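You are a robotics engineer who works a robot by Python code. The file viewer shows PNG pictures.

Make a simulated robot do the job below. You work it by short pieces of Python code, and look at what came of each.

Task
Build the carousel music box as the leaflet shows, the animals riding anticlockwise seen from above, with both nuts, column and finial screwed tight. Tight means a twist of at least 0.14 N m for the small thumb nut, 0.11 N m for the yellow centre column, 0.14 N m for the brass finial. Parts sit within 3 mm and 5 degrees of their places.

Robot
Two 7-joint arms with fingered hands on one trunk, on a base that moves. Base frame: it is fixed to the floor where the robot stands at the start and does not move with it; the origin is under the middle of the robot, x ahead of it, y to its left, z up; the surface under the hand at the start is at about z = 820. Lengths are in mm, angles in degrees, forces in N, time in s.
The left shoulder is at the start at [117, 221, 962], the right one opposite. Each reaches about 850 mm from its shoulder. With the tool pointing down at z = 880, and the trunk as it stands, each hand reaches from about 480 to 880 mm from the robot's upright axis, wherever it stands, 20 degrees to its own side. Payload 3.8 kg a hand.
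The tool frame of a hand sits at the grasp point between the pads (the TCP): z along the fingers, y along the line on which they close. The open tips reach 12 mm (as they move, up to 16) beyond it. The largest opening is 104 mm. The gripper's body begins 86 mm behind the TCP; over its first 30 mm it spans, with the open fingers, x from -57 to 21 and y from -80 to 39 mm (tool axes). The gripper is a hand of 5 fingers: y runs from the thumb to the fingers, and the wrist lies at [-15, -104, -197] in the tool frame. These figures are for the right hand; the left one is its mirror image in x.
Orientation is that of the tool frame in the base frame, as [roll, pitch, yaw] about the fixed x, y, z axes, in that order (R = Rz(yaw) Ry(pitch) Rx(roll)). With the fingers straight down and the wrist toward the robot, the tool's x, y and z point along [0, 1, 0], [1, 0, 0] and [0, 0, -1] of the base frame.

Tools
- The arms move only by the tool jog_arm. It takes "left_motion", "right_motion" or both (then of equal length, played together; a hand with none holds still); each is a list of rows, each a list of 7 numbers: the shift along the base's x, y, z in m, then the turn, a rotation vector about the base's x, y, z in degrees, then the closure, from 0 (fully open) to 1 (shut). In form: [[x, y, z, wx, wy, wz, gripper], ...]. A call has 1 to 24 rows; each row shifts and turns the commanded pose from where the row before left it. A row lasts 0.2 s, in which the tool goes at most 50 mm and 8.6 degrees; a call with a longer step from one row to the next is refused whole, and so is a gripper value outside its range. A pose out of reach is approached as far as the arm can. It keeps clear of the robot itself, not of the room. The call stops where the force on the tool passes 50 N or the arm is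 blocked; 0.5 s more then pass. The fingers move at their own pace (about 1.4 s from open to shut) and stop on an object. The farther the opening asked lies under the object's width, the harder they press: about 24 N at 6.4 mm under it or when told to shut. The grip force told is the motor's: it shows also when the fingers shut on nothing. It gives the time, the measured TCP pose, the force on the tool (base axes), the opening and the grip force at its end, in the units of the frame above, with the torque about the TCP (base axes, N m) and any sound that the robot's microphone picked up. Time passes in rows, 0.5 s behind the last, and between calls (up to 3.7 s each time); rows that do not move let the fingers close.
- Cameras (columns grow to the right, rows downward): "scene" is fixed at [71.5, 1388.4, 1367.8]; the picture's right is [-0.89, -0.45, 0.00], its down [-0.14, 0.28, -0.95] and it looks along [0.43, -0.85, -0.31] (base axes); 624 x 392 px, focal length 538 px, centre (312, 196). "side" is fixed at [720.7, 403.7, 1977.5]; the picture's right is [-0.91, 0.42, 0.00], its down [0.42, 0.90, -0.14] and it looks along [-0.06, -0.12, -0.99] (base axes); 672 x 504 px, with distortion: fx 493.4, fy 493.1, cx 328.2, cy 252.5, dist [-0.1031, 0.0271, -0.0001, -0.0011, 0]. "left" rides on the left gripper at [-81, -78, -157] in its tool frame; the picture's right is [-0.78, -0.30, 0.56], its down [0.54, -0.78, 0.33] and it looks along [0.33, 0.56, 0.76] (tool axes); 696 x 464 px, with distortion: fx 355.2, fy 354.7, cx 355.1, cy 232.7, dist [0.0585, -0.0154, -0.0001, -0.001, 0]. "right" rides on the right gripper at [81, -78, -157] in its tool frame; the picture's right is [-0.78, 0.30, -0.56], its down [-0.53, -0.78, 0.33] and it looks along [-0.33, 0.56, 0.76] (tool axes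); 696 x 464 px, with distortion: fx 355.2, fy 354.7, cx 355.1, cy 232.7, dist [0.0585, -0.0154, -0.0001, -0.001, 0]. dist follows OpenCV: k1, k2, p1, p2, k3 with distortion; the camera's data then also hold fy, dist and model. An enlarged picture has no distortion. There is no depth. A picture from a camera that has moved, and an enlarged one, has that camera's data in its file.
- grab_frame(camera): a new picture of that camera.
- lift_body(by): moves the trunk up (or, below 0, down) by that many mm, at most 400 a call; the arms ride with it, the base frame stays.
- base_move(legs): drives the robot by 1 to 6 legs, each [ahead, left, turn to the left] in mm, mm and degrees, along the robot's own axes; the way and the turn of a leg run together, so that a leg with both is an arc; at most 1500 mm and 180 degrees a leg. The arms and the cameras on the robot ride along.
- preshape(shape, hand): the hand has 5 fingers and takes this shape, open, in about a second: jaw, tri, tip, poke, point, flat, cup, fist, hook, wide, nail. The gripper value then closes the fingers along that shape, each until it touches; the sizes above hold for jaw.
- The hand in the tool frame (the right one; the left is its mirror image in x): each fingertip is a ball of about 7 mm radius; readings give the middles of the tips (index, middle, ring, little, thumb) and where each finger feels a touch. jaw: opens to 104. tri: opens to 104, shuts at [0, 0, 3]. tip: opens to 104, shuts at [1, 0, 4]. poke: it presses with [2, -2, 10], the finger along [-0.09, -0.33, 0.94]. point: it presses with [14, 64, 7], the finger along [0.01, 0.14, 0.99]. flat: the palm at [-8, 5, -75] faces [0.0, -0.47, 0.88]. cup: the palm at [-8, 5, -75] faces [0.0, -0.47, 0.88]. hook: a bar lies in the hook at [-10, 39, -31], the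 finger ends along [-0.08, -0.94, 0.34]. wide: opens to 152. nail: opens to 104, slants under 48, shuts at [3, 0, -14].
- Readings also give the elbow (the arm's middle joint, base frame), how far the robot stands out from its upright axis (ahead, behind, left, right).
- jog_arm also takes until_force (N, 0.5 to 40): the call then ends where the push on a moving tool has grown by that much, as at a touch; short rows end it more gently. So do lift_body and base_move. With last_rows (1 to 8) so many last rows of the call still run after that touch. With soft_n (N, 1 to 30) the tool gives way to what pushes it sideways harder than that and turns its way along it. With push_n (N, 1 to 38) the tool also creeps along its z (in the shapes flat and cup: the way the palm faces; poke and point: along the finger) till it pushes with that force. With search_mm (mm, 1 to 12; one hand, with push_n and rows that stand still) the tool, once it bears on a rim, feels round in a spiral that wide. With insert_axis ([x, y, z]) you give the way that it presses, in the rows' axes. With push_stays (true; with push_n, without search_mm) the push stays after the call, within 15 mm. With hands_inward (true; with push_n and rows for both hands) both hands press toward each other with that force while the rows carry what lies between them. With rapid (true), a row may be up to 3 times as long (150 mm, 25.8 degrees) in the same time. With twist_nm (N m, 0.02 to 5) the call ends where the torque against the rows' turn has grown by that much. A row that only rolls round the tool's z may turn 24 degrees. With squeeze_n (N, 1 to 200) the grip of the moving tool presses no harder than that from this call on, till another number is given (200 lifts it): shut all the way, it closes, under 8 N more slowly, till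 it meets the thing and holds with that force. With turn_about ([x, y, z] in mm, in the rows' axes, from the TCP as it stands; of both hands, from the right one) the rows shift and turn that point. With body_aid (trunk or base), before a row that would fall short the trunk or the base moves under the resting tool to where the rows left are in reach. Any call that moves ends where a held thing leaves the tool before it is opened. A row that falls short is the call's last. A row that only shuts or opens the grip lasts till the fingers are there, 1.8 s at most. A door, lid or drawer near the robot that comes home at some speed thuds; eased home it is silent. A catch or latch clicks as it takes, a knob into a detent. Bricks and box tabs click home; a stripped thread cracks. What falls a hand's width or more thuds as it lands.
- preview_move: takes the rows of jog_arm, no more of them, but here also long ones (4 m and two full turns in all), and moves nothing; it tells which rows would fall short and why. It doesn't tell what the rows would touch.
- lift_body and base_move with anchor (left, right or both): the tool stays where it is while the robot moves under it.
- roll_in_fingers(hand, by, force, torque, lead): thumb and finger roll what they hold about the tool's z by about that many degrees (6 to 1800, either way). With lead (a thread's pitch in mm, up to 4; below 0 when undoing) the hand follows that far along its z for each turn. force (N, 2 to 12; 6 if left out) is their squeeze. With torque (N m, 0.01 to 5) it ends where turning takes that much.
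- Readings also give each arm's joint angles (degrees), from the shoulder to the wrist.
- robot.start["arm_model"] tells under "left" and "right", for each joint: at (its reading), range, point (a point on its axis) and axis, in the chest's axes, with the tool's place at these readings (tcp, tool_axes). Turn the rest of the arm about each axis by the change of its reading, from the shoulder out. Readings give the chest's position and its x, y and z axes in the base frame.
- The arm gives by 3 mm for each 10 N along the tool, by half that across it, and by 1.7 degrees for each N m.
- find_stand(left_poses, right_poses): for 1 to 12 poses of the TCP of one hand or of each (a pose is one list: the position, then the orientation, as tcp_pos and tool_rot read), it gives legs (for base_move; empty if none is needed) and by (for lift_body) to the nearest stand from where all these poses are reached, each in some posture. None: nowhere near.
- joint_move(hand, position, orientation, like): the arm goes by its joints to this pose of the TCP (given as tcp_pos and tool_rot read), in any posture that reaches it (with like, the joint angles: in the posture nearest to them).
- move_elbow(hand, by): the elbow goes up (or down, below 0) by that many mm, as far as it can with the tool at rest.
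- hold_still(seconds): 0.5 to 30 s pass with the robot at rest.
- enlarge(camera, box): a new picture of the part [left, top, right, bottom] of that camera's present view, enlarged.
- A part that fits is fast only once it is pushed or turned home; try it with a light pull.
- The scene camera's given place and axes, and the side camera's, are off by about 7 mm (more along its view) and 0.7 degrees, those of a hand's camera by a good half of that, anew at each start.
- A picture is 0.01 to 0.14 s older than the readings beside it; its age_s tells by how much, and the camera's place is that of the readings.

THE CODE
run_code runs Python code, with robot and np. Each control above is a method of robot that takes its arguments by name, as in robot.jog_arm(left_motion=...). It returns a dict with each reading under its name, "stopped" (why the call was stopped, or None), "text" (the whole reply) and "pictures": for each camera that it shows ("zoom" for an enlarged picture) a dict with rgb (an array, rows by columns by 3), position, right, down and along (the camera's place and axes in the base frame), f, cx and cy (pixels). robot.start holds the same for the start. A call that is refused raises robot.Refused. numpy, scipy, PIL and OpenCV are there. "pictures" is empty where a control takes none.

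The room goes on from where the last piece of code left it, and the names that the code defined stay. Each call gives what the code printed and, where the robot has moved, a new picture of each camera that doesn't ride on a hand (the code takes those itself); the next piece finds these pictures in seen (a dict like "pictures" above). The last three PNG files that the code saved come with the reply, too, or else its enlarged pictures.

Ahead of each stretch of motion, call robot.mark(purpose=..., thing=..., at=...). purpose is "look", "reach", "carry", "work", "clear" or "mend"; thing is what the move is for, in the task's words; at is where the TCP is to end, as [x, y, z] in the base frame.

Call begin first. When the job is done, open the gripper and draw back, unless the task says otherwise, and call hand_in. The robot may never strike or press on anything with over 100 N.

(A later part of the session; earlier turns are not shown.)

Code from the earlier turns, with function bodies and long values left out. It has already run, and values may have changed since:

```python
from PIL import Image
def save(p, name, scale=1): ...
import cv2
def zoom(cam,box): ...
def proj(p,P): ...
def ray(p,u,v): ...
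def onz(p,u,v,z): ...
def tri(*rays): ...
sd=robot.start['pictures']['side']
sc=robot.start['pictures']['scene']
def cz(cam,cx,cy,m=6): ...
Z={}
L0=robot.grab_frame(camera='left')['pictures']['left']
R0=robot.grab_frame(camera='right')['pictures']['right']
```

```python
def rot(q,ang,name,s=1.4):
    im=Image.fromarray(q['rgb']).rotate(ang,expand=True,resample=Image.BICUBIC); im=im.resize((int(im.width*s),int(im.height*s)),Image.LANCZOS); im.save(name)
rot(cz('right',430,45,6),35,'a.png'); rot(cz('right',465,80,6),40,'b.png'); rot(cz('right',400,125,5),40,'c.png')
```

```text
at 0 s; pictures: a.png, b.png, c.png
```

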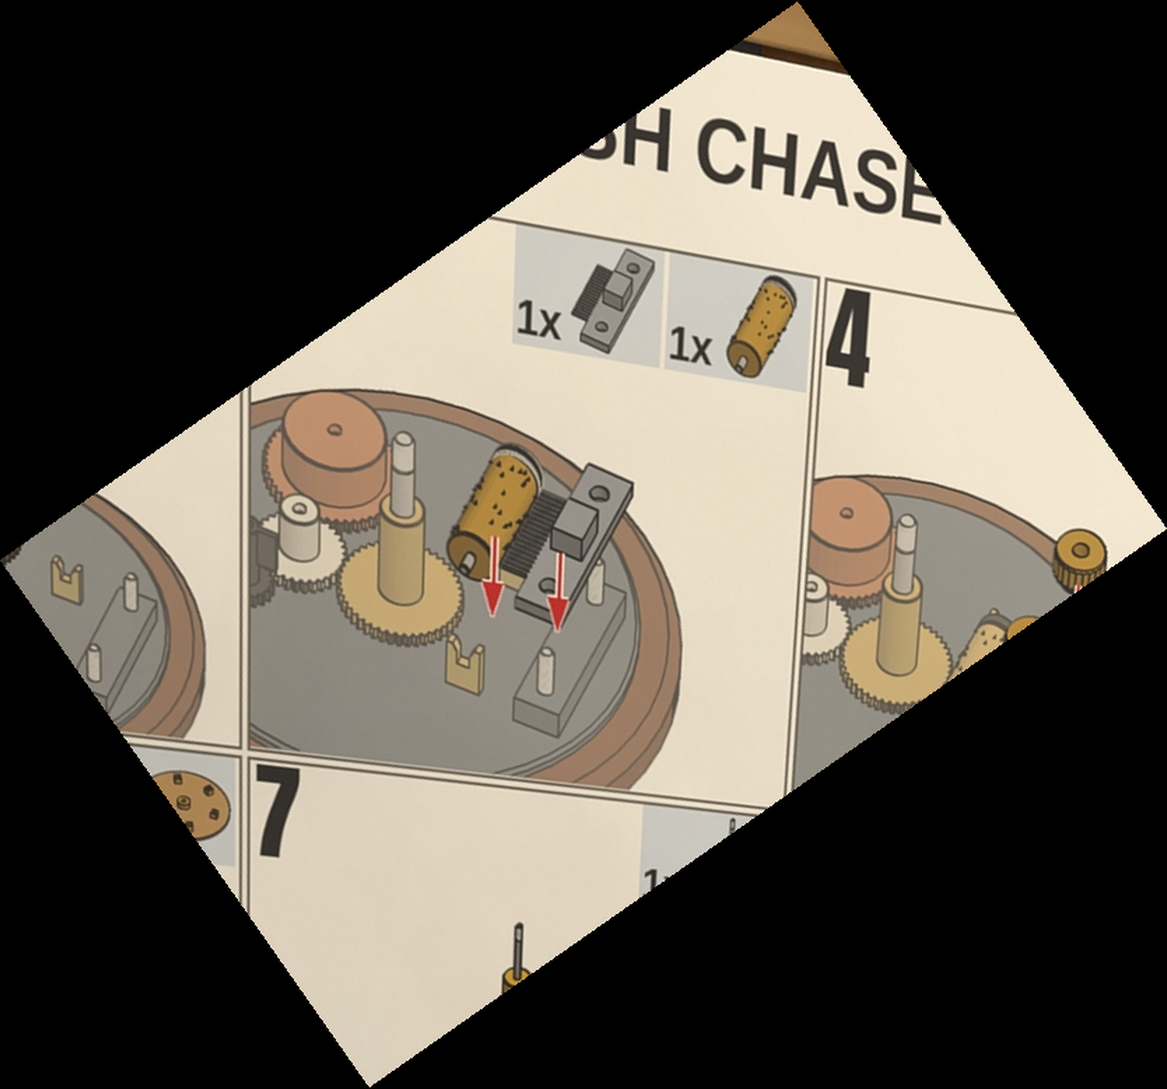

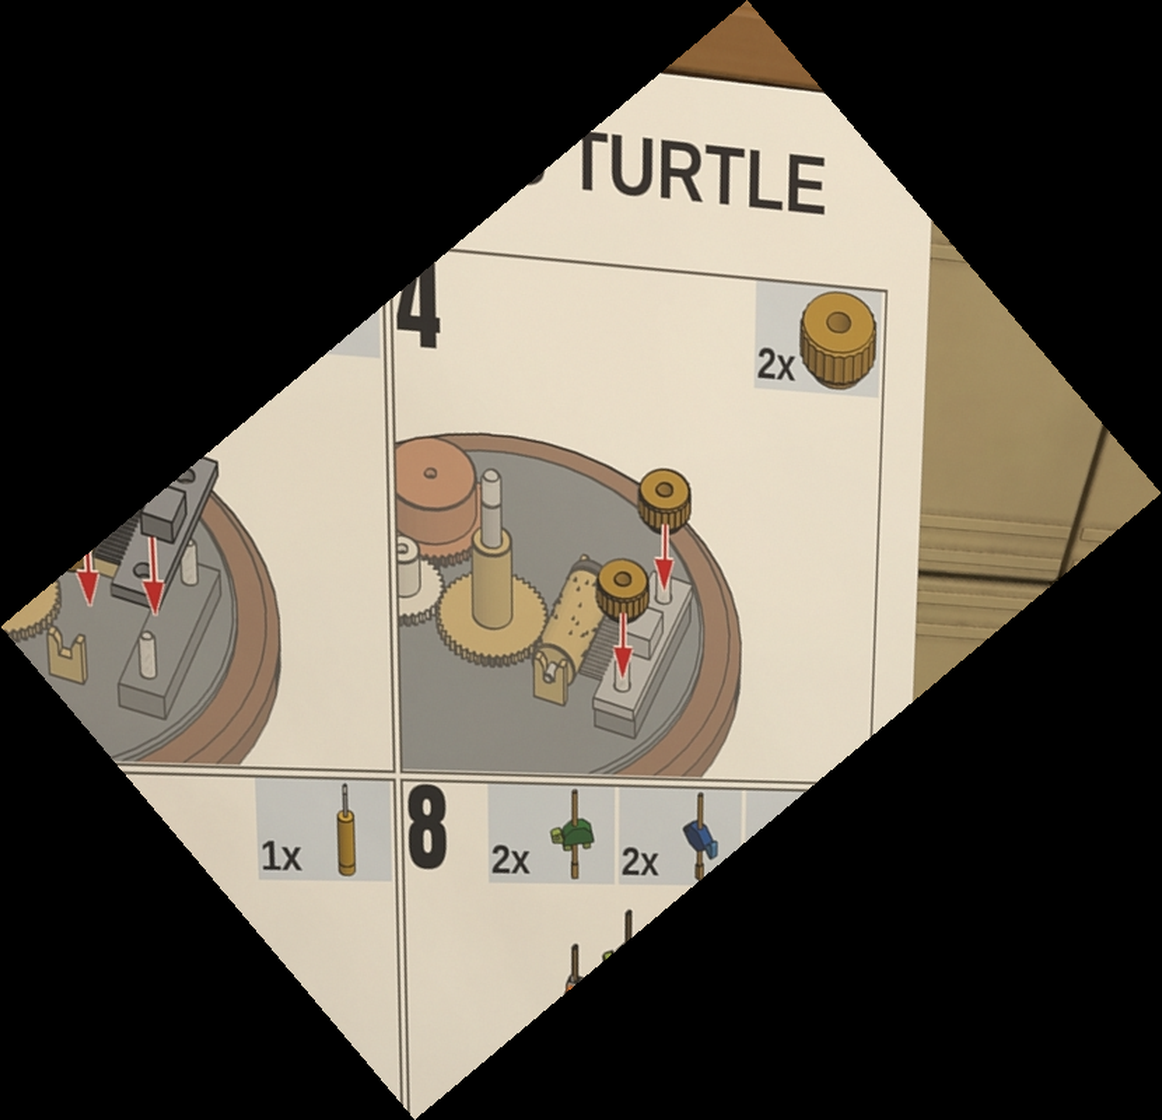

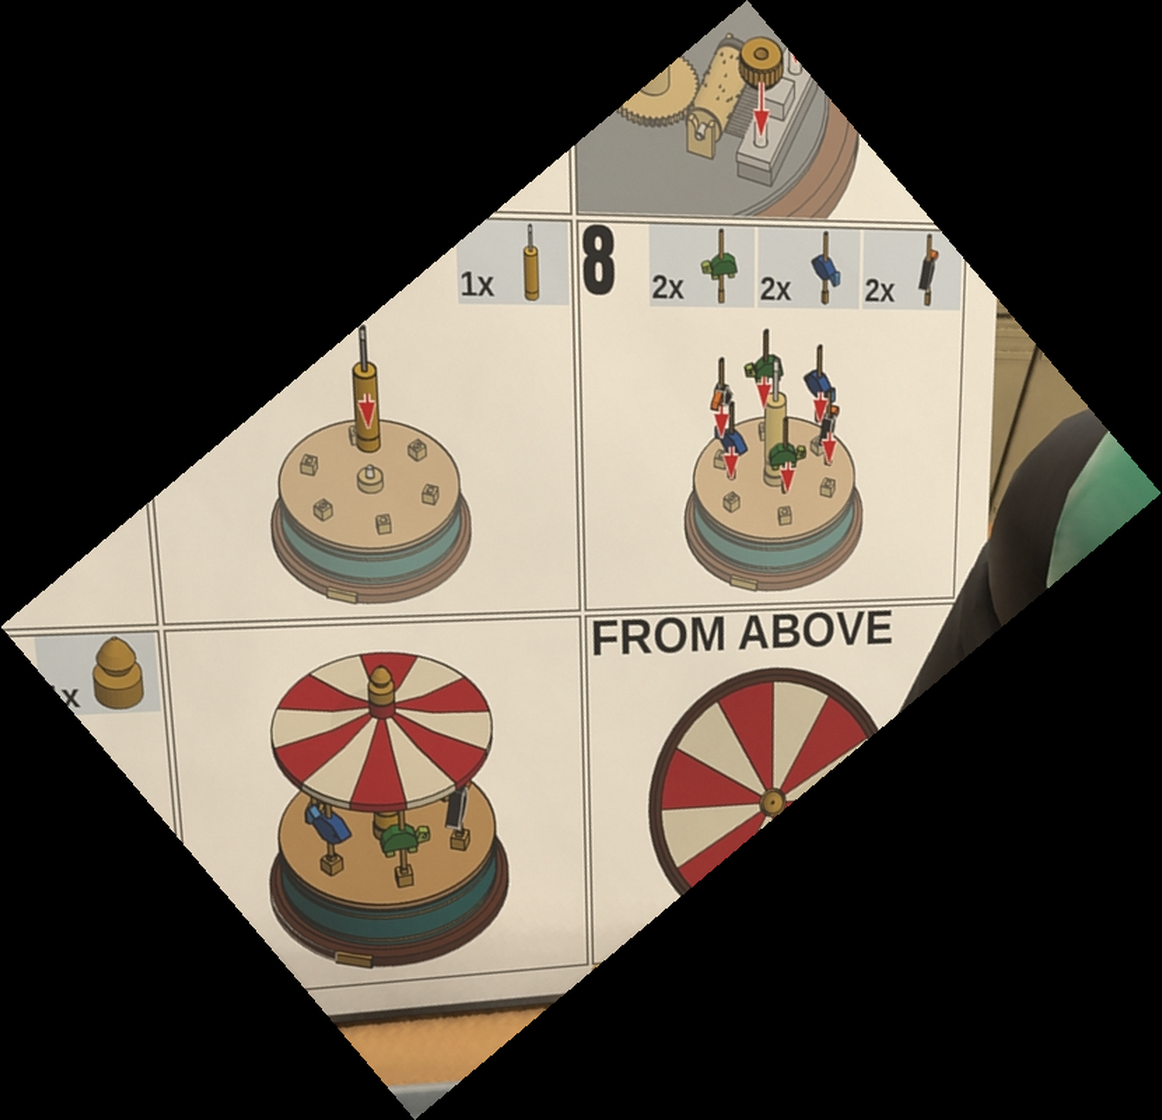

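```python
S={'base_sd':1.6,'base_sc':2,'tray_sd':1.8,'t1_sc':2,'t2_sc':2,'t3_sc':2,'t4_sc':2,'an_sd':1.7,'big_sd':1.7}
man={
'spindle':[('base_sd',553,454),('base_sc',616,64)],
'studA':[('base_sd',352,260),('base_sc',719,100)],
'studB':[('base_sd',508,175),('base_sc',942,146)],
'pinR':[('base_sd',481,624),('base_sc',315,365)],
'pinW':[('base_sd',601,547),('base_sc',507,404)],
'pinK':[('base_sd',690,546),('base_sc',574,457)],
'column':[('tray_sd',209,332),('t3_sc',39,173)],
'white':[('tray_sd',370,330),('t1_sc',926,289)],
'black':[('tray_sd',545,216),('t2_sc',524,169)],
'brass':[('tray_sd',814,123),('t2_sc',991,229)],
'nut1':[('tray_sd',549,388),('t1_sc',1039,444)],
'nut2':[('tray_sd',268,621),('t1_sc',370,386)],
'finial':[('tray_sd',738,295),('t2_sc',637,283)],
'red':[('tray_sd',604,667),('t1_sc',645,593)],
'combH1':[('tray_sd',859,404),('t2_sc',638,558)],
'combH2':[('tray_sd',917,517),('t2_sc',526,667)],
'cylE1':[('tray_sd',497,730),('t1_sc',425,602)],
'touF':[('an_sd',251,209),('t3_sc',508,67)],
'fishF':[('an_sd',355,438),('t3_sc',385,131)],
'turF':[('an_sd',460,670),('t3_sc',253,203)],
'touN':[('an_sd',574,65),('t3_sc',834,113)],
'fishN':[('an_sd',681,291),('t3_sc',720,181)],
'turN':[('an_sd',788,520),('t3_sc',598,256)],
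'canopy':[('big_sd',849,585),('t4_sc',545,423)],
'platform':[('big_sd',669,244),('t4_sc',786,291)],
}
P0={}
for k,v in man.items():
    X,e=tri(*[ray(Z[n],u/S[n],w/S[n]) for n,u,w in v]); P0[k]=X; print(k,X,e, proj(L0,X)[0], proj(R0,X)[0])
```

```text
spindle [715.8  613.42 915.81] [0.69, 0.69] [266.15 172.49] [-232.23 -168.12]
studA [744.04 549.67 876.14] [0.74, 0.74] [309.98 148.2 ] [-180.02 -131.98]
studB [693.79 547.01 876.02] [0.4, 0.4] [318.96 168.77] [-233.8  -108.39]
pinR [753.92 656.28 866.02] [0.71, 0.71] [267.02 185.44] [-242.83 -177.51]
pinW [714.18 651.77 865.59] [0.55, 0.55] [273.02 200.86] [-254.42 -142.92]
pinK [691.22 662.05 865.6 ] [0.41, 0.41] [271.   214.63] [-228.52 -105.13]
column [769.67 267.43 981.08] [0.78, 0.78] [428.74 -74.7 ] [164.29  -0.73]
white [718.37 275.31 851.79] [0.35, 0.35] [478.13  41.44] [114.19 106.24]
black [637.3  263.84 856.91] [0.26, 0.26] [519.15  64.44] [ 72.19 156.61]
brass [527.3  276.03 868.37] [1.11, 1.11] [566.1  122.39] [-47.8  229.69]
nut1 [664.09 324.7  845.24] [0.04, 0.04] [465.32  93.41] [ 27.09 108.11]
nut2 [801.94 361.15 845.58] [1.14, 1.14] [403.17  58.93] [85.7  20.32]
finial [582.78 323.88 864.22] [0.94, 0.94] [493.86 122.52] [-52.75 150.82]
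red [691.12 431.44 849.91] [0.29, 0.29] [389.99 130.9 ] [-77.83  12.93]
combH1 [554.71 381.03 834.76] [0.88, 0.88] [468.73 180.64] [-157.43  148.25]
combH2 [553.53 430.61 834.15] [0.81, 0.81] [434.47 204.45] [-234.66  111.1 ]
cylE1 [738.79 436.07 840.03] [0.46, 0.46] [379.87 117.15] [-35.69  -3.36]
touF [798.62  -2.95 934.24] [0.83, 0.83] [ 667.44 -264.9 ] [362.29 170.68]
fishF [798.45  62.14 934.13] [0.8, 0.8] [ 603.29 -206.07] [324.33 141.51]
turF [798.47 126.85 933.08] [0.82, 0.82] [ 543.84 -148.59] [282.32 109.63]
touN [709.41  -3.81 933.33] [0.05, 0.05] [ 744.35 -256.37] [342.17 219.91]
fishN [709.02  61.3  933.09] [0.16, 0.16] [ 669.67 -193.06] [298.72 190.3 ]
turN [708.85 125.94 932.22] [0.16, 0.16] [ 598.43 -129.6 ] [250.25 157.51]
canopy [542.95  60.47 876.17] [1.05, 1.05] [826.57 -74.62] [213.69 326.75]
platform [ 545.13 -141.64  851.59] [1.14, 1.14] [ 881.32 -102.54] [352.52 397.71]
at 0 s; pictures: none, as the robot has not moved
```

```python
from PIL import ImageDraw
from scipy.spatial.transform import Rotation as Rot
WH={'side':(672,504),'scene':(624,392),'left':(696,464),'right':(696,464)}
def cz(cam,cx,cy,m=6):
    W,H=WH[cam]; w,h=W/m/2,H/m/2
    cx=min(max(cx,w),W-w); cy=min(max(cy,h),H-h)
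    q=zoom(cam,[cx-w,cy-h,cx+w,cy+h]); q['cam']=cam; return q
def crop(q,u,v,half,s):
    # continuous coords: centre of output = (u,v)
    M=np.array([[1/s,0,u-half-0.5+0.5/s],[0,1/s,v-half-0.5+0.5/s]])
    n=int(round(2*half*s))
    return cv2.warpAffine(q['rgb'],M,(n,n),flags=cv2.INTER_CUBIC|cv2.WARP_INVERSE_MAP)
def montage(items,name,half=50,s=3,cols=4,mark=True):
    n=int(round(2*half*s)); rows=(len(items)+cols-1)//cols
    im=Image.new('RGB',(cols*n,rows*n)); d=ImageDraw.Draw(im)
    for i,(lab,q,u,v) in enumerate(items):
        x0,y0=(i%cols)*n,(i//cols)*n
        im.paste(Image.fromarray(crop(q,u,v,half,s)),(x0,y0))
        d.text((x0+3,y0+3),lab,fill=(255,0,255))
        if mark:
            c=n/2
            for a,b in ((-12,-4),(4,12)):
                d.line([x0+c+a,y0+c,x0+c+b,y0+c],fill=(0,255,255)); d.line([x0+c,y0+c+a,x0+c,y0+c+b],fill=(0,255,255))
        d.rectangle([x0,y0,x0+n-1,y0+n-1],outline=(0,0,0))
    im.save(name)
ZL={};ZR={}
itL=[];itR=[]
for k in ['studA','studB','white','black','brass','nut1','nut2','finial','red','combH1','combH2','cylE1']:
    u,v=proj(L0,P0[k])[0]; q=cz('left',u+10,v-4); ZL[k]=q; uu,vv=proj(q,P0[k])[0]; itL.append((k,q,uu+55,vv-20))
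for k in ['column','white','black','nut1','nut2','touF','fishF','turF','touN','fishN','turN','canopy']:
    u,v=proj(R0,P0[k])[0]; q=cz('right',u+4,v+4); ZR[k]=q; uu,vv=proj(q,P0[k])[0]; itR.append((k,q,uu+25,vv+25))
montage(itL,'a.png',half=75,s=2); montage(itR,'b.png',half=75,s=2)
```

```text
at 0 s; pictures: a.png, b.png
```

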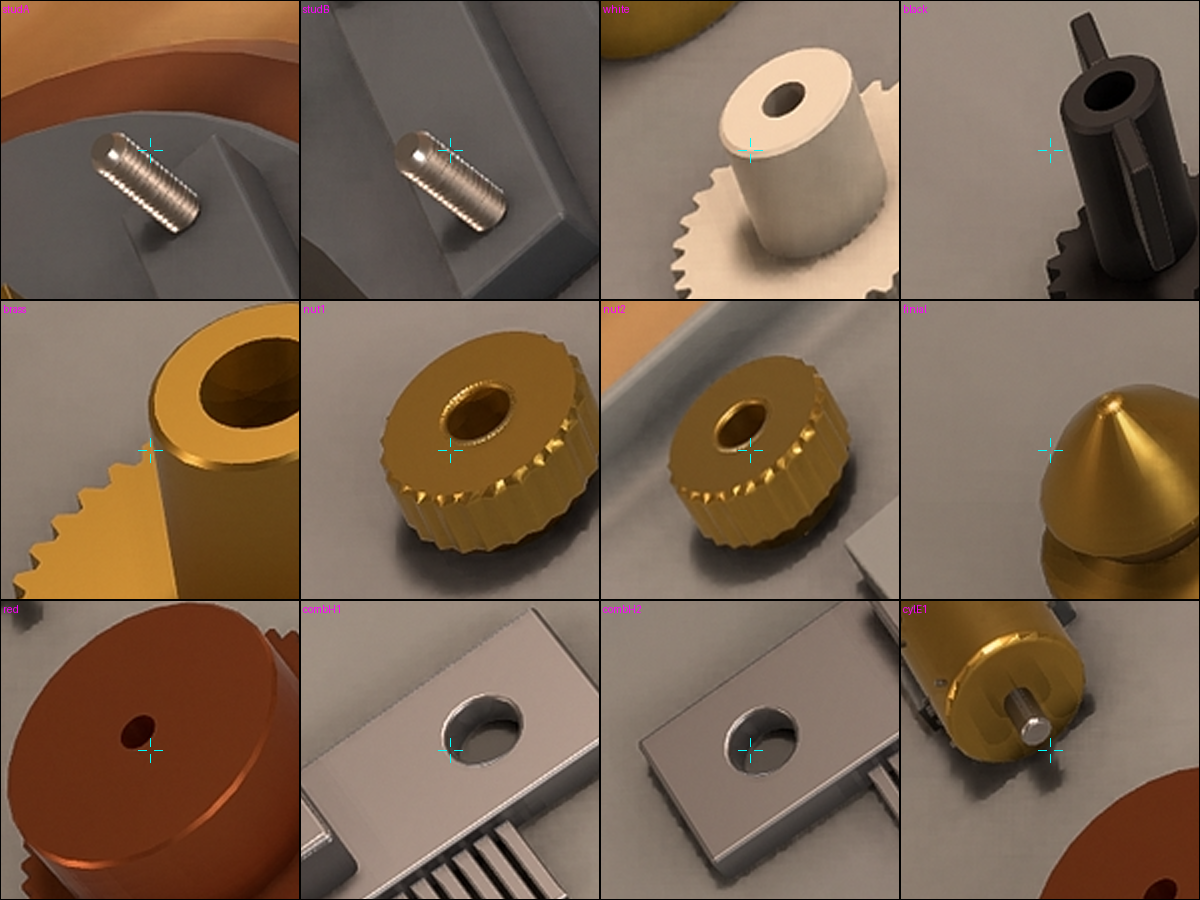

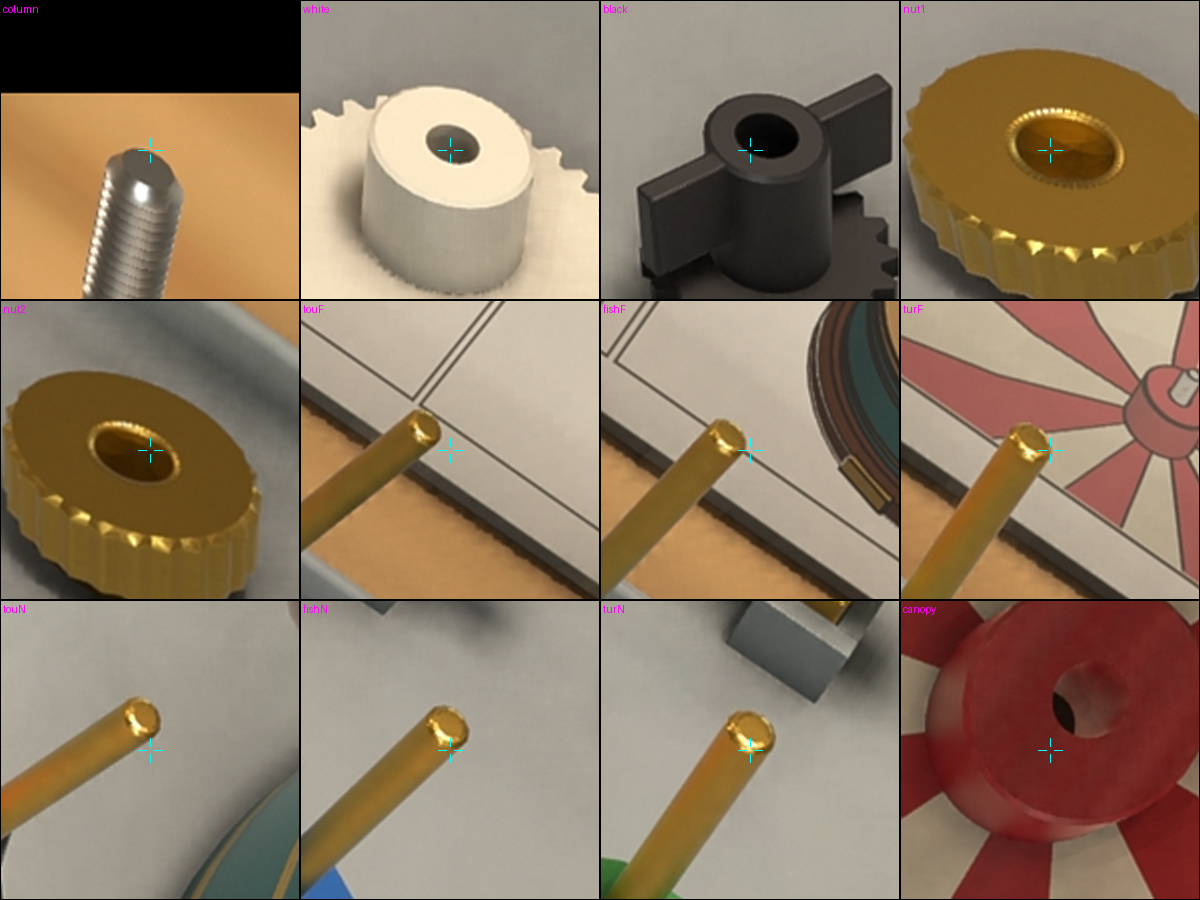

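```python
OBS=[]  # (feature, picture, u, v, sigma_px)
def add_from(items,picks,half,s,sig=1.0):
    n=half*s
    for (lab,q,u,v) in items:
        if lab in picks:
            x,y=picks[lab][:2]; OBS.append((lab,q,u+(x-n)/s,v+(y-n)/s,picks[lab][2] if len(picks[lab])>2 else sig))
add_from(itL,{'studA':(105,152,1.5),'studB':(108,152,1.5),'white':(183,100),'black':(209,90),'brass':(263,83,3),'nut1':(178,112),'nut2':(141,125),'finial':(209,101),'red':(138,132),'combH1':(182,130),'combH2':(161,140),'cylE1':(136,131)},75,2)
add_from(itR,{'column':(151,168,1.5),'white':(152.5,144),'black':(166,135),'nut1':(165,147),'nut2':(133,153),'touF':(125,127),'fishF':(129,136),'turF':(130,140),'touN':(144,117),'fishN':(148,124),'turN':(150,129),'canopy':(191,99)},75,2)
keys=list(P0)
itS=[];itC=[]
for k in keys:
    for cam,ref,it,idx in (('side',sd,itS,0),('scene',sc,itC,1)):
        n,u,v=man[k][idx]; o,d=ray(Z[n],u/S[n],v/S[n]); X=o+d*1000
        a,b=proj(ref,X)[0]; q=cz(cam,a,b); uu,vv=proj(q,X)[0]; it.append((k,q,uu,vv))
montage(itS,'a.png',half=20,s=5,cols=6); montage(itC,'b.png',half=20,s=5,cols=6)
```

```text
at 0 s; pictures: a.png, b.png
```

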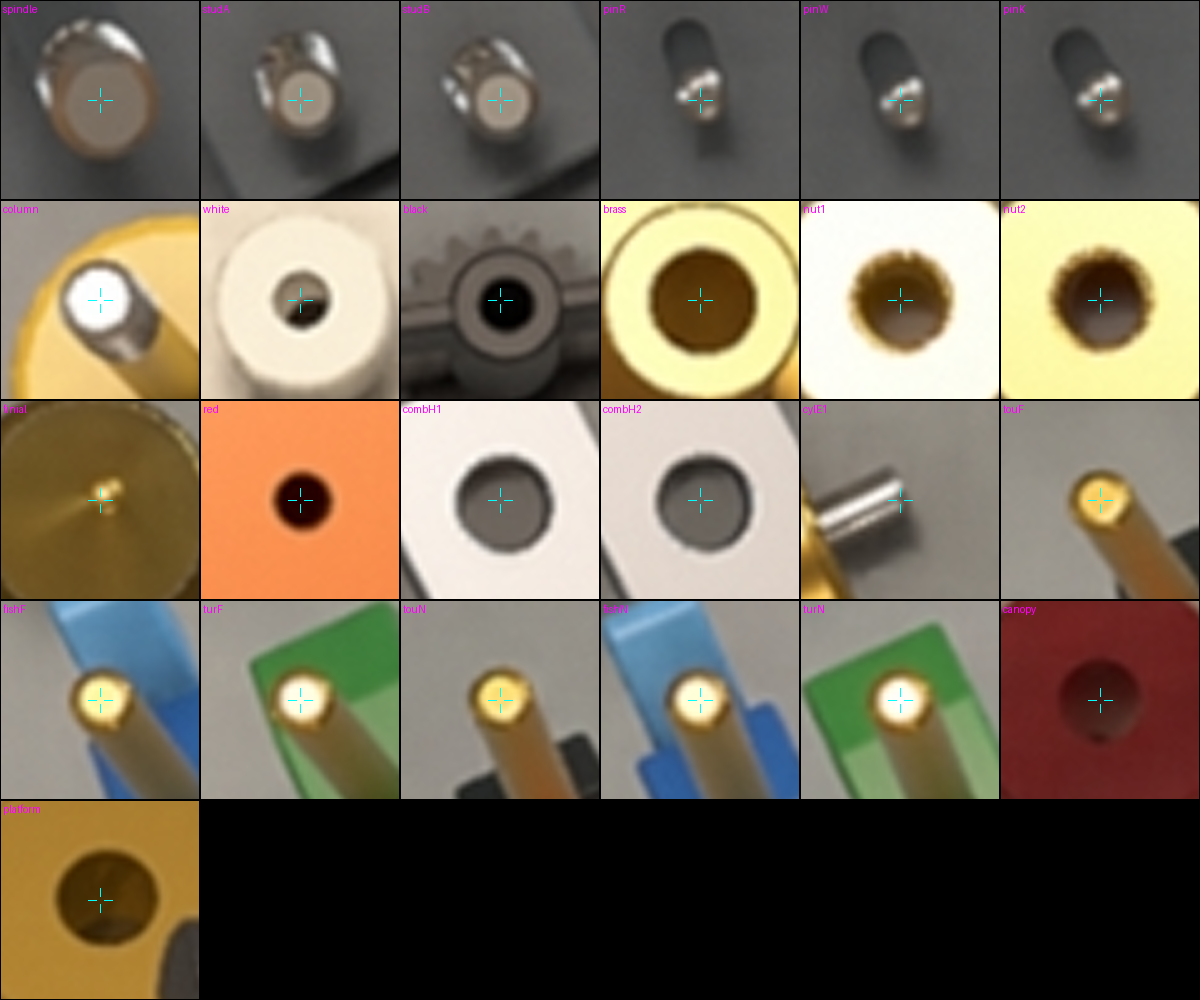

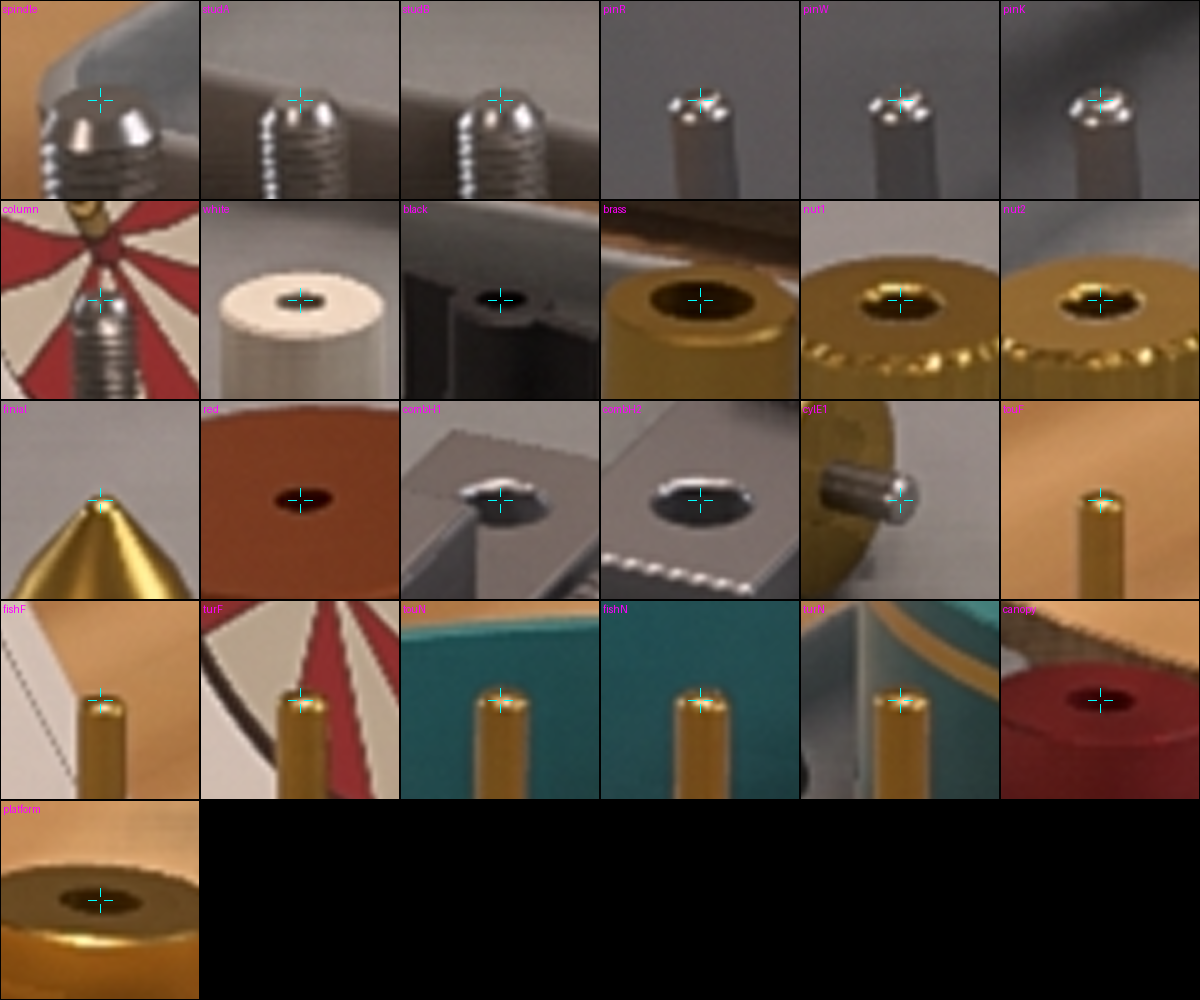

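```python
add_from(itS,{'spindle':(106,105),'studA':(105,100),'studB':(102,101),'pinR':(102,101),'pinW':(106,106),'pinK':(106,103),'column':(98,99),'white':(101,100),'black':(106,104),'brass':(103,101),'nut1':(102,101),'nut2':(102,99),'finial':(106,97),'red':(103,101),'combH1':(104,103),'combH2':(105,102),'cylE1':(102,95,1.5),'touF':(101,98),'fishF':(101,98),'turF':(101,98),'touN':(101,98),'fishN':(99,99),'turN':(101,100),'canopy':(100,100),'platform':(107,98)},20,5,0.5)
add_from(itC,{'spindle':(102,101),'studA':(102,96),'studB':(102,95),'pinR':(101,97),'pinW':(100,98),'pinK':(102,96),'column':(102,96),'white':(101,101),'black':(101,99),'brass':(102,100),'nut1':(101,102),'nut2':(101,102),'finial':(101,98,1),'red':(103,99),'combH1':(104,102),'combH2':(102,101),'cylE1':(105,100),'touF':(101,97),'fishF':(102,100),'turF':(102,97),'touN':(102,97),'fishN':(102,97),'turN':(101,97),'canopy':(101,99),'platform':(100,101)},20,5,0.5)
from scipy.optimize import least_squares
CAMS=['side','scene','left','right']
CAL={c:np.zeros(6) for c in CAMS}
def camRT(q,cal=None):
    R=np.array([q['right'],q['down'],q['along']],float).T
    U,_,Vt=np.linalg.svd(R); R=U@Vt
    c=(CAL if cal is None else cal)[q['cam']]
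    return R@Rot.from_rotvec(np.radians(c[3:])).as_matrix(), np.array(q['position'],float)+R@c[:3]
def fix(q,cal=None):
    R,t=camRT(q,cal); p=dict(q); p['right'],p['down'],p['along']=R.T; p['position']=t; return p
def pj(q,X): return proj(fix(q),X)
def ry(q,u,v): return ray(fix(q),u,v)
def oz(q,u,v,z): return onz(fix(q),u,v,z)
sd['cam']='side'; sc['cam']='scene'; L0['cam']='left'; R0['cam']='right'
PT=dict(P0)
EQZ=[['touF','fishF','turF','touN','fishN','turN'],['nut1','nut2'],['pinR','pinW','pinK'],['studA','studB'],['combH1','combH2']]
def bundle(obs,extra=None,verbose=True):
    names=sorted({o[0] for o in obs}); ix={n:i for i,n in enumerate(names)}
    x0=np.concatenate([np.concatenate([CAL[c] for c in CAMS])]+[PT[n] for n in names])
    R0s=[];t0s=[]
    for o in obs:
        R,t=camRT(o[1],{c:np.zeros(6) for c in CAMS}); R0s.append(R); t0s.append(t)
    R0s=np.array(R0s);t0s=np.array(t0s); ci=np.array([CAMS.index(o[1]['cam']) for o in obs]); pi=np.array([ix[o[0]] for o in obs])
    uv=np.array([[(o[2]-o[1]['cx'])/o[1]['f'],(o[3]-o[1]['cy'])/o[1]['f']] for o in obs]); w=np.array([o[1]['f']/o[4] for o in obs])
    pri=np.array([[4,4,7,.45,.45,.45]]*2+[[2.3,2.3,3.5,.25,.25,.25]]*2)
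    def res(x):
        c=x[:24].reshape(4,6); P=x[24:].reshape(-1,3)
        dR=Rot.from_rotvec(np.radians(c[:,3:])).as_matrix()
        Xc=np.einsum('nji,nj->ni',R0s,P[pi]-t0s)-c[ci,:3]; Xc=np.einsum('nji,nj->ni',dR[ci],Xc)
        r=[((Xc[:,:2]/Xc[:,2:]-uv)*w[:,None]).ravel(),(c/pri).ravel()]
        for g in EQZ:
            z=np.array([P[ix[n],2] for n in g if n in ix])
            if len(z)>1: r.append((z-z.mean())/0.15)
        if extra: r.append(np.array(extra({n:P[ix[n]] for n in names},dict(zip(CAMS,c)))))
        return np.concatenate(r)
    s=least_squares(res,x0,loss='soft_l1',f_scale=2.0,x_scale='jac')
    for i,c in enumerate(CAMS): CAL[c]=s.x[6*i:6*i+6]
    for n in names: PT[n]=s.x[24+3*ix[n]:27+3*ix[n]]
    cov=np.linalg.pinv(s.jac.T@s.jac); sg=np.sqrt(np.diag(cov))
    r=s.fun[:2*len(obs)].reshape(-1,2)
    if verbose:
        for i,c in enumerate(CAMS): print(c,CAL[c],'+-',sg[6*i:6*i+6])
        print('rms',np.sqrt((r**2).mean()),'worst',[(obs[i][0],obs[i][1]['cam'],np.round(r[i]*obs[i][4],1).tolist()) for i in np.argsort(-np.abs(r).max(1))[:6]])
    return {n:sg[24+3*ix[n]:27+3*ix[n]] for n in names}
sg=bundle(OBS)
for n in keys: print(n,PT[n],sg[n])
```

```text
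side [-1.96  0.82 -7.26  0.3  -0.15 -0.55] +- [2.68 2.46 4.71 0.11 0.12 0.13]
scene [ 0.49 -2.85 13.2  -0.2   0.   -0.28] +- [2.93 2.83 6.49 0.09 0.13 0.09]
left [-2.93  1.91 11.1   0.02 -0.22 -0.14] +- [2.04 1.94 2.36 0.13 0.13 0.13]
right [ 1.49  3.7  -0.46  0.14  0.11  0.23] +- [1.99 2.18 2.44 0.12 0.12 0.12]
rms 0.36529852230802984 worst [('finial', 'side', [-0.1, -0.5]), ('pinR', 'scene', [-0.5, -0.1]), ('pinR', 'side', [0.3, -0.5]), ('studB', 'left', [0.0, -1.3]), ('finial', 'left', [-0.8, 0.3]), ('cylE1', 'left', [0.2, 0.8])]
spindle [714.34 610.22 914.17] [2.52 2.77 2.96]
studA [743.22 545.8  874.21] [2.65 2.61 3.12]
studB [693.16 542.8  874.28] [2.48 2.55 3.12]
pinR [752.15 652.7  864.89] [2.69 2.99 3.15]
pinW [712.31 648.4  864.84] [2.55 2.94 3.15]
pinK [689.28 658.36 864.96] [2.48 2.96 3.15]
column [772.61 261.17 976.3 ] [2.81 2.15 2.82]
white [720.62 268.6  847.13] [2.69 2.18 3.29]
black [639.1  257.14 853.18] [2.44 2.11 3.26]
brass [528.87 268.53 865.28] [2.2  2.04 3.21]
nut1 [665.59 318.35 841.29] [2.48 2.13 3.3 ]
nut2 [803.47 355.84 841.22] [2.96 2.3  3.31]
finial [583.92 316.99 861.2 ] [2.27 2.06 3.21]
red [691.58 426.3  847.13] [2.51 2.27 3.25]
combH1 [555.34 374.83 832.28] [2.21 2.1  3.3 ]
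combH2 [553.82 424.83 832.27] [2.19 2.17 3.3 ]
cylE1 [739.41 430.41 836.66] [2.68 2.34 3.3 ]
touF [804.53 -13.68 927.21] [3.2  2.82 3.08]
fishF [803.67  52.52 927.23] [3.13 2.6  3.07]
turF [802.82 118.66 927.17] [3.07 2.41 3.06]
touN [714.57 -14.84 927.17] [2.88 2.76 3.07]
fishN [713.64  51.46 927.22] [2.8  2.53 3.06]
turN [712.7  117.55 927.15] [2.74 2.34 3.05]
canopy [546.45  49.97 871.41] [2.41 2.47 3.27]
platform [ 549.85 -155.77  845.24] [2.7  3.34 3.49]
at 0 s; pictures: none, as the robot has not moved
```

```python
for nm,(u,v) in {'tblFL':(523,420),'tblFR':(312,0),'tblBR':(60,90)}.items(): print(nm,oz(sd,u,v,820))
for nm,(u,v) in {'robotfront1':(384,130),'robotfront2':(427,210)}.items(): print(nm,oz(sd,u,v,200))
lf=[tri(ry(sd,*a),ry(sc,*b)) for a,b in [((60,134),(180,128)),((146,326),(0,0)),((242,298),(233,226))][::2]]; print(lf)
AM=robot.start['arm_model']
def fk(hand,qd,full=False):
    m=AM[hand]; R=np.eye(3); t=np.zeros(3); pts=[]
    for i in range(7):
        p=np.array(m['point'][i]); a=np.array(m['axis'][i]); a=a/np.linalg.norm(a)
        pts.append(R@p+t)
        Ri=Rot.from_rotvec(a*np.radians(qd[i]-m['at'][i])).as_matrix()
        t=R@(p-Ri@p)+t; R=R@Ri
    P=R@np.array(m['tcp'])+t; T=R@np.array(m['tool_axes']).T
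    return (P,T,pts) if full else (P,T)
def Ryaw(psi):  # psi: heading of tool y (thumb -> fingers) in the base frame
    return Rot.from_euler('xyz',[180,0,90+psi],degrees=True).as_matrix()
def ik(hand,P,R,chest,CA,q0=None,tries=1,margin=3):
    m=AM[hand]; lo=np.array(m['range'])[:,0]+margin; hi=np.array(m['range'])[:,1]-margin
    CA=np.array(CA); Pc=CA@(np.array(P)-np.array(chest)); Rc=CA@R; best=None
    rng=np.random.default_rng(0)
    for k in range(tries):
        s0=np.clip(np.array(q0 if q0 is not None else m['at'],float),lo+.1,hi-.1) if k==0 else rng.uniform(lo,hi)
        def f(q):
            p,T=fk(hand,q); return np.concatenate([p-Pc,200*Rot.from_matrix(T@Rc.T).as_rotvec(),0.002*(q-s0)])
        s=least_squares(f,s0,bounds=(lo,hi),max_nfev=60); e=np.linalg.norm(s.fun[:6])
        if best is None or e<best[0]: best=(e,s.x)
        if e<0.5: break
    return best
st=robot.start
print(np.array(st['chest axes']).T@fk('left',st['left_joint angles'])[0]+st['chest position'], Ryaw(0))
def pose(p,psi): return [float(x) for x in p]+[180,0,90+psi]
print(robot.find_stand(left_poses=[pose([714,610,870],0),pose([752,653,870],0),pose([529,268,860],0),pose([803,356,840],0),pose([555,400,840],0)])['text'])
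```

```text
tblFL [404.26 799.5  820.  ]
tblFR [ 413.41 -382.62  820.  ]
tblBR [1114.14 -429.43  820.  ]
robotfront1 [ 228.34 -173.23  200.  ]
robotfront2 [217.74 175.91 200.  ]
[(array([1161.8 ,  -78.52, 1038.48]), [132.13, 132.13]), (array([881.57, 265.5 , 831.64]), [2.41, 2.41])]
[ 381.44  457.68 1066.07] [[ 0.  1.  0.]
 [ 1. -0. -0.]
 [ 0.  0. -1.]]
legs: [[75.0, 225.0, 0.0]]
by: 0.0
at 0 s; pictures: scene, side
```

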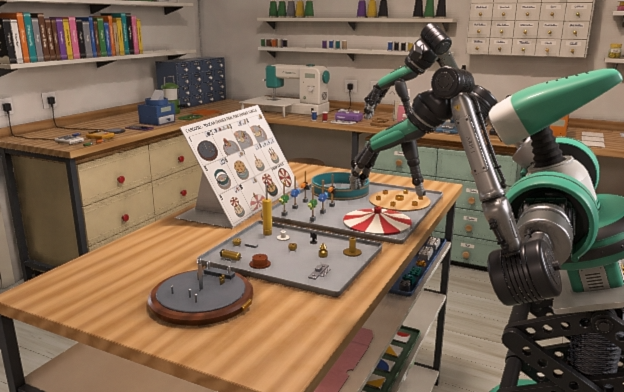

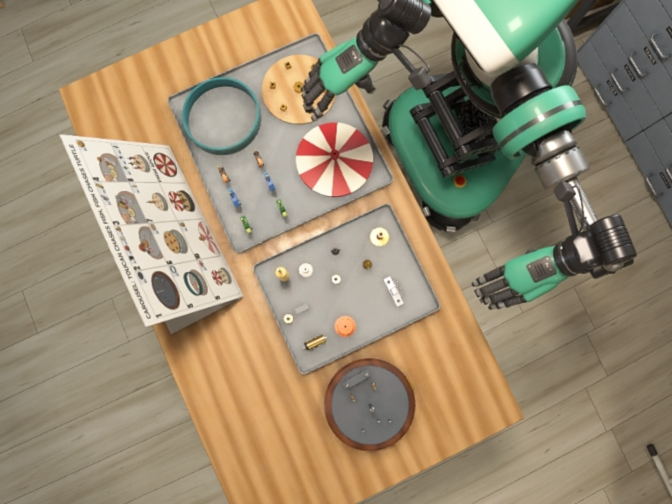

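```python
poses={'gov':([639,257,850],62),'govP':([689,658,870],10),'red':([692,426,842],0),'redP':([752,653,862],-45),'white':([721,269,845],0),'brass':([529,268,858],0),
'comb':([555,400,840],2),'combP':([718,544,872],-87),'cyl':([765,432,840],-88),'cylP':([716,577,865],-87),'nut2':([803,356,838],0),'nutP':([743,546,880],0),'col':([773,261,925],0),'fin':([714,610,1075],0)}
def evalstand(sx,sy,poses,hand='left',dz=0,dx=0):
    ch=np.array(st['chest position'])+[sx+dx,sy,dz]; out=[]
    for k,(p,psi) in poses.items():
        e,q=ik(hand,p,Ryaw(psi),ch,st['chest axes'],tries=3)
        _,_,pts=fk(hand,q,True); el=np.array(st['chest axes']).T@pts[3]+ch
        out.append(f"{k}: e={e:.0f} q={np.round(q).astype(int).tolist()} elbow z {el[2]:.0f}")
    return out
for s_ in [(80,280,0),(80,280,120)]:
    print(s_); print('\n'.join(evalstand(s_[0],s_[1],poses,dz=s_[2],dx=-20*(s_[2]>0))))
print(robot.find_stand(left_poses=[pose(*v) for v in list(poses.values())[:12]])['text'])
```

```text
(80, 280, 0)
gov: e=0 q=[134, 2, -100, 81, -93, 112, -46] elbow z 1065
govP: e=0 q=[-10, 109, 40, 104, 84, -63, 41] elbow z 1046
red: e=0 q=[-21, 139, 48, 111, 84, -55, 69] elbow z 1118
redP: e=0 q=[-33, 125, 51, 65, 138, -63, -48] elbow z 1051
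white: e=0 q=[163, 2, -140, 90, 111, -42, 73] elbow z 1175
brass: e=0 q=[167, 21, -115, 127, 92, -65, 102] elbow z 1185
comb: e=0 q=[-23, 127, 62, 138, 77, -73, 88] elbow z 1092
combP: e=0 q=[-37, 136, 55, 62, 151, -81, -79] elbow z 1062
cyl: e=0 q=[141, 20, -144, 51, -4, 73, 95] elbow z 1077
cylP: e=0 q=[-42, 132, 62, 60, 146, -85, -80] elbow z 1044
nut2: e=0 q=[154, 10, -144, 77, 113, -41, 54] elbow z 1136
nutP: e=0 q=[-17, 131, 42, 96, 97, -52, 41] elbow z 1107
col: e=0 q=[159, 0, -136, 68, 122, -53, 53] elbow z 1160
fin: e=0 q=[-13, 130, 63, 74, 104, -80, 20] elbow z 1122
(80, 280, 120)
gov: e=0 q=[112, 2, -95, 78, -115, 112, -46] elbow z 1076
govP: e=0 q=[-16, 119, 22, 103, 78, -39, 53] elbow z 1185
red: e=0 q=[-41, 140, 50, 107, 64, -50, 79] elbow z 1173
redP: e=0 q=[-50, 127, 55, 61, 141, -52, -57] elbow z 1123
white: e=0 q=[144, 3, -139, 87, 87, -41, 88] elbow z 1219
brass: e=0 q=[143, 19, -119, 127, 65, -70, 114] elbow z 1215
comb: e=0 q=[-35, 134, 49, 136, 53, -65, 101] elbow z 1182
combP: e=0 q=[85, 36, -35, 58, 87, -99, -73] elbow z 991
cyl: e=0 q=[117, 23, -115, 40, -31, 71, 96] elbow z 1092
cylP: e=0 q=[87, 39, -39, 55, 91, -98, -78] elbow z 1001
nut2: e=0 q=[138, 8, -144, 71, 98, -34, 64] elbow z 1186
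nutP: e=0 q=[-26, 139, 30, 94, 90, -33, 51] elbow z 1215
col: e=0 q=[147, -1, -139, 70, 108, -44, 64] elbow z 1230
fin: e=0 q=[-14, 124, 49, 88, 101, -63, 26] elbow z 1218
legs: [[150.0, 375.0, 0.0]]
by: 0.0
at 0 s; pictures: scene, side
```

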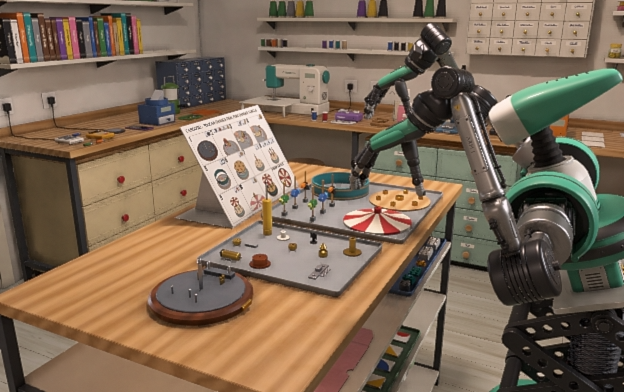

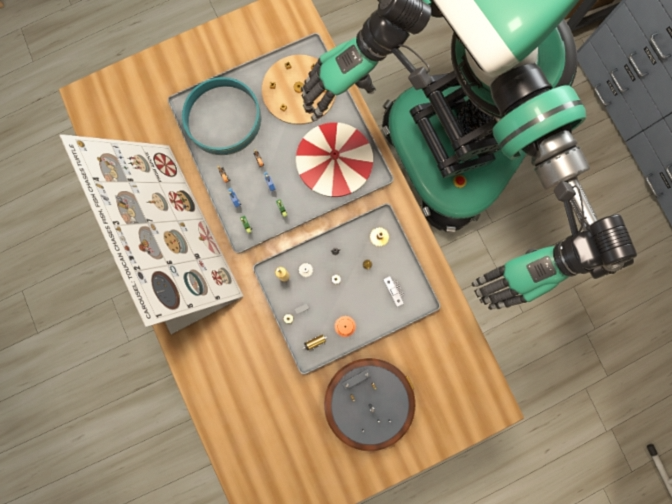

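```python
def ikm(hand,P,R,chest,CA,q0):
    m=AM[hand]; lo=np.array(m['range'])[:,0]; hi=np.array(m['range'])[:,1]
    CA=np.array(CA); Pc=CA@(np.array(P)-np.array(chest)); Rc=CA@R
    def f(q):
        p,T=fk(hand,q); mg=np.minimum(q-lo,hi-q)
        return np.concatenate([p-Pc,200*Rot.from_matrix(T@Rc.T).as_rotvec(),1.0*np.exp(-mg/12)])
    s=least_squares(f,np.array(q0,float),bounds=(lo,hi),max_nfev=80)
    return np.linalg.norm(s.fun[:6]),s.x,np.minimum(s.x-lo,hi-s.x).min()
poses.update({'white':([721,269,845],58),'cyl+':([765,432,840],92),'cylP+':([716,577,865],93),'comb+':([555,400,840],92),'brass':([529,268,858],-20),'col':([773,261,925],0)})
qA=[125,20,-90,85,95,-70,40]
for sx,sy in [(80,150),(90,220),(90,290)]:
    ch=np.array(st['chest position'])+[sx,sy,0]; print(sx,sy)
    for k,(p,psi) in poses.items():
        e,q,mg=ikm('left',p,Ryaw(psi),ch,st['chest axes'],qA); _,_,pts=fk('left',q,True); el=np.array(st['chest axes']).T@pts[3]+ch
        print(f"  {k}: e={e:.0f} m={mg:.0f} q={np.round(q).astype(int).tolist()} el {np.round(el).astype(int).tolist()}")
```

```text
80 150
  gov: e=0 m=18 q=[151, 21, -118, 102, 95, -97, 131] el [426, 454, 1126]
  govP: e=0 m=44 q=[117, 82, -78, 87, 80, -71, 16] el [268, 656, 974]
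  red: e=0 m=34 q=[121, 69, -87, 110, 72, -72, 44] el [326, 634, 984]
  redP: e=0 m=18 q=[124, 47, -93, 20, 123, -87, -70] el [414, 563, 1006]
  white: e=0 m=22 q=[144, 18, -119, 85, 88, -93, 116] el [447, 439, 1099]
  brass: e=0 m=2 q=[126, 66, -82, 142, 78, -78, 58] el [336, 627, 1000]
  comb: e=0 m=3 q=[114, 86, -75, 141, 72, -80, 58] el [245, 661, 972]
  combP: e=0 m=15 q=[130, 45, -108, 36, 139, -100, -92] el [414, 559, 1023]
  cyl: e=0 m=22 q=[122, 35, -96, 36, 132, -93, -84] el [450, 515, 1002]
  cylP: e=0 m=8 q=[127, 39, -111, 19, 141, -107, -101] el [435, 535, 1014]
  nut2: e=0 m=47 q=[121, 44, -91, 82, 72, -68, 42] el [426, 551, 998]
  nutP: e=0 m=45 q=[124, 68, -86, 86, 82, -70, 19] el [329, 632, 991]
  col: e=0 m=37 q=[131, 33, -90, 82, 76, -78, 51] el [444, 505, 1046]
  fin: e=0 m=22 q=[144, 56, -80, 56, 84, -93, 0] el [355, 596, 1065]
  cyl+: e=0 m=15 q=[139, 22, -127, 61, 93, -100, 120] el [454, 460, 1072]
  cylP+: e=0 m=14 q=[146, 46, -126, 75, 81, -101, 112] el [390, 563, 1071]
  comb+: e=0 m=8 q=[159, 44, -128, 120, 101, -107, 152] el [363, 559, 1114]
90 220
  gov: e=0 m=18 q=[151, 9, -117, 94, 102, -97, 134] el [444, 460, 1134]
  govP: e=0 m=41 q=[116, 82, -77, 100, 76, -74, 29] el [276, 726, 974]
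  red: e=0 m=30 q=[123, 61, -90, 114, 69, -75, 55] el [369, 683, 994]
  redP: e=0 m=38 q=[122, 61, -88, 57, 116, -77, -50] el [371, 683, 993]
  white: e=0 m=21 q=[144, 7, -119, 78, 94, -94, 119] el [463, 450, 1104]
  brass: e=0 m=5 q=[131, 50, -87, 139, 76, -80, 72] el [406, 645, 1032]
  comb: e=0 m=1 q=[131, 72, -91, 143, 71, -84, 73] el [318, 710, 998]
  combP: e=0 m=23 q=[129, 52, -100, 58, 133, -92, -78] el [402, 653, 1017]
  cyl: e=0 m=30 q=[120, 37, -91, 52, 128, -85, -72] el [455, 594, 996]
  cylP: e=0 m=21 q=[130, 52, -103, 53, 135, -94, -83] el [400, 655, 1017]
  nut2: e=0 m=44 q=[121, 36, -91, 84, 69, -71, 51] el [456, 591, 1001]
  nutP: e=0 m=43 q=[124, 66, -86, 95, 77, -72, 31] el [350, 696, 993]
  col: e=0 m=36 q=[132, 23, -91, 79, 76, -79, 57] el [469, 530, 1058]
  fin: e=0 m=22 q=[144, 57, -81, 71, 86, -93, 13] el [360, 671, 1063]
  cyl+: e=0 m=14 q=[140, 14, -129, 61, 99, -101, 126] el [471, 490, 1081]
  cylP+: e=0 m=12 q=[149, 40, -129, 81, 88, -103, 121] el [409, 611, 1090]
  comb+: e=0 m=11 q=[159, 31, -125, 117, 110, -104, 160] el [400, 573, 1140]
90 290
  gov: e=0 m=17 q=[149, -4, -116, 81, 106, -98, 134] el [446, 463, 1126]
  govP: e=0 m=37 q=[121, 78, -82, 107, 73, -76, 40] el [296, 790, 980]
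  red: e=0 m=32 q=[127, 50, -94, 112, 68, -77, 65] el [410, 717, 1013]
  redP: e=0 m=42 q=[120, 62, -84, 70, 111, -73, -37] el [368, 755, 986]
  white: e=0 m=17 q=[141, -6, -117, 64, 96, -97, 118] el [466, 456, 1087]
  brass: e=0 m=13 q=[134, 33, -89, 131, 75, -81, 81] el [449, 647, 1057]
  comb: e=0 m=5 q=[136, 55, -97, 139, 72, -86, 87] el [383, 734, 1037]
  combP: e=0 m=29 q=[125, 50, -93, 67, 129, -86, -68] el [411, 717, 1009]
  cyl: e=0 m=31 q=[115, 32, -80, 56, 119, -84, -63] el [469, 641, 979]
  cylP: e=0 m=27 q=[126, 52, -95, 65, 131, -88, -72] el [403, 724, 1008]
  nut2: e=0 m=43 q=[123, 26, -93, 79, 68, -72, 57] el [477, 614, 1010]
  nutP: e=0 m=40 q=[124, 59, -86, 99, 74, -75, 41] el [378, 747, 1000]
  col: e=0 m=34 q=[133, 11, -92, 70, 77, -80, 60] el [481, 540, 1064]
  fin: e=0 m=22 q=[145, 54, -82, 78, 86, -93, 24] el [371, 729, 1071]
  cyl+: e=0 m=12 q=[138, 3, -130, 53, 105, -103, 127] el [478, 503, 1074]
  cylP+: e=0 m=12 q=[150, 31, -130, 81, 96, -103, 128] el [427, 641, 1106]
  comb+: e=0 m=9 q=[159, 17, -124, 109, 119, -100, 163] el [415, 572, 1160]
at 0 s; pictures: none, as the robot has not moved
```

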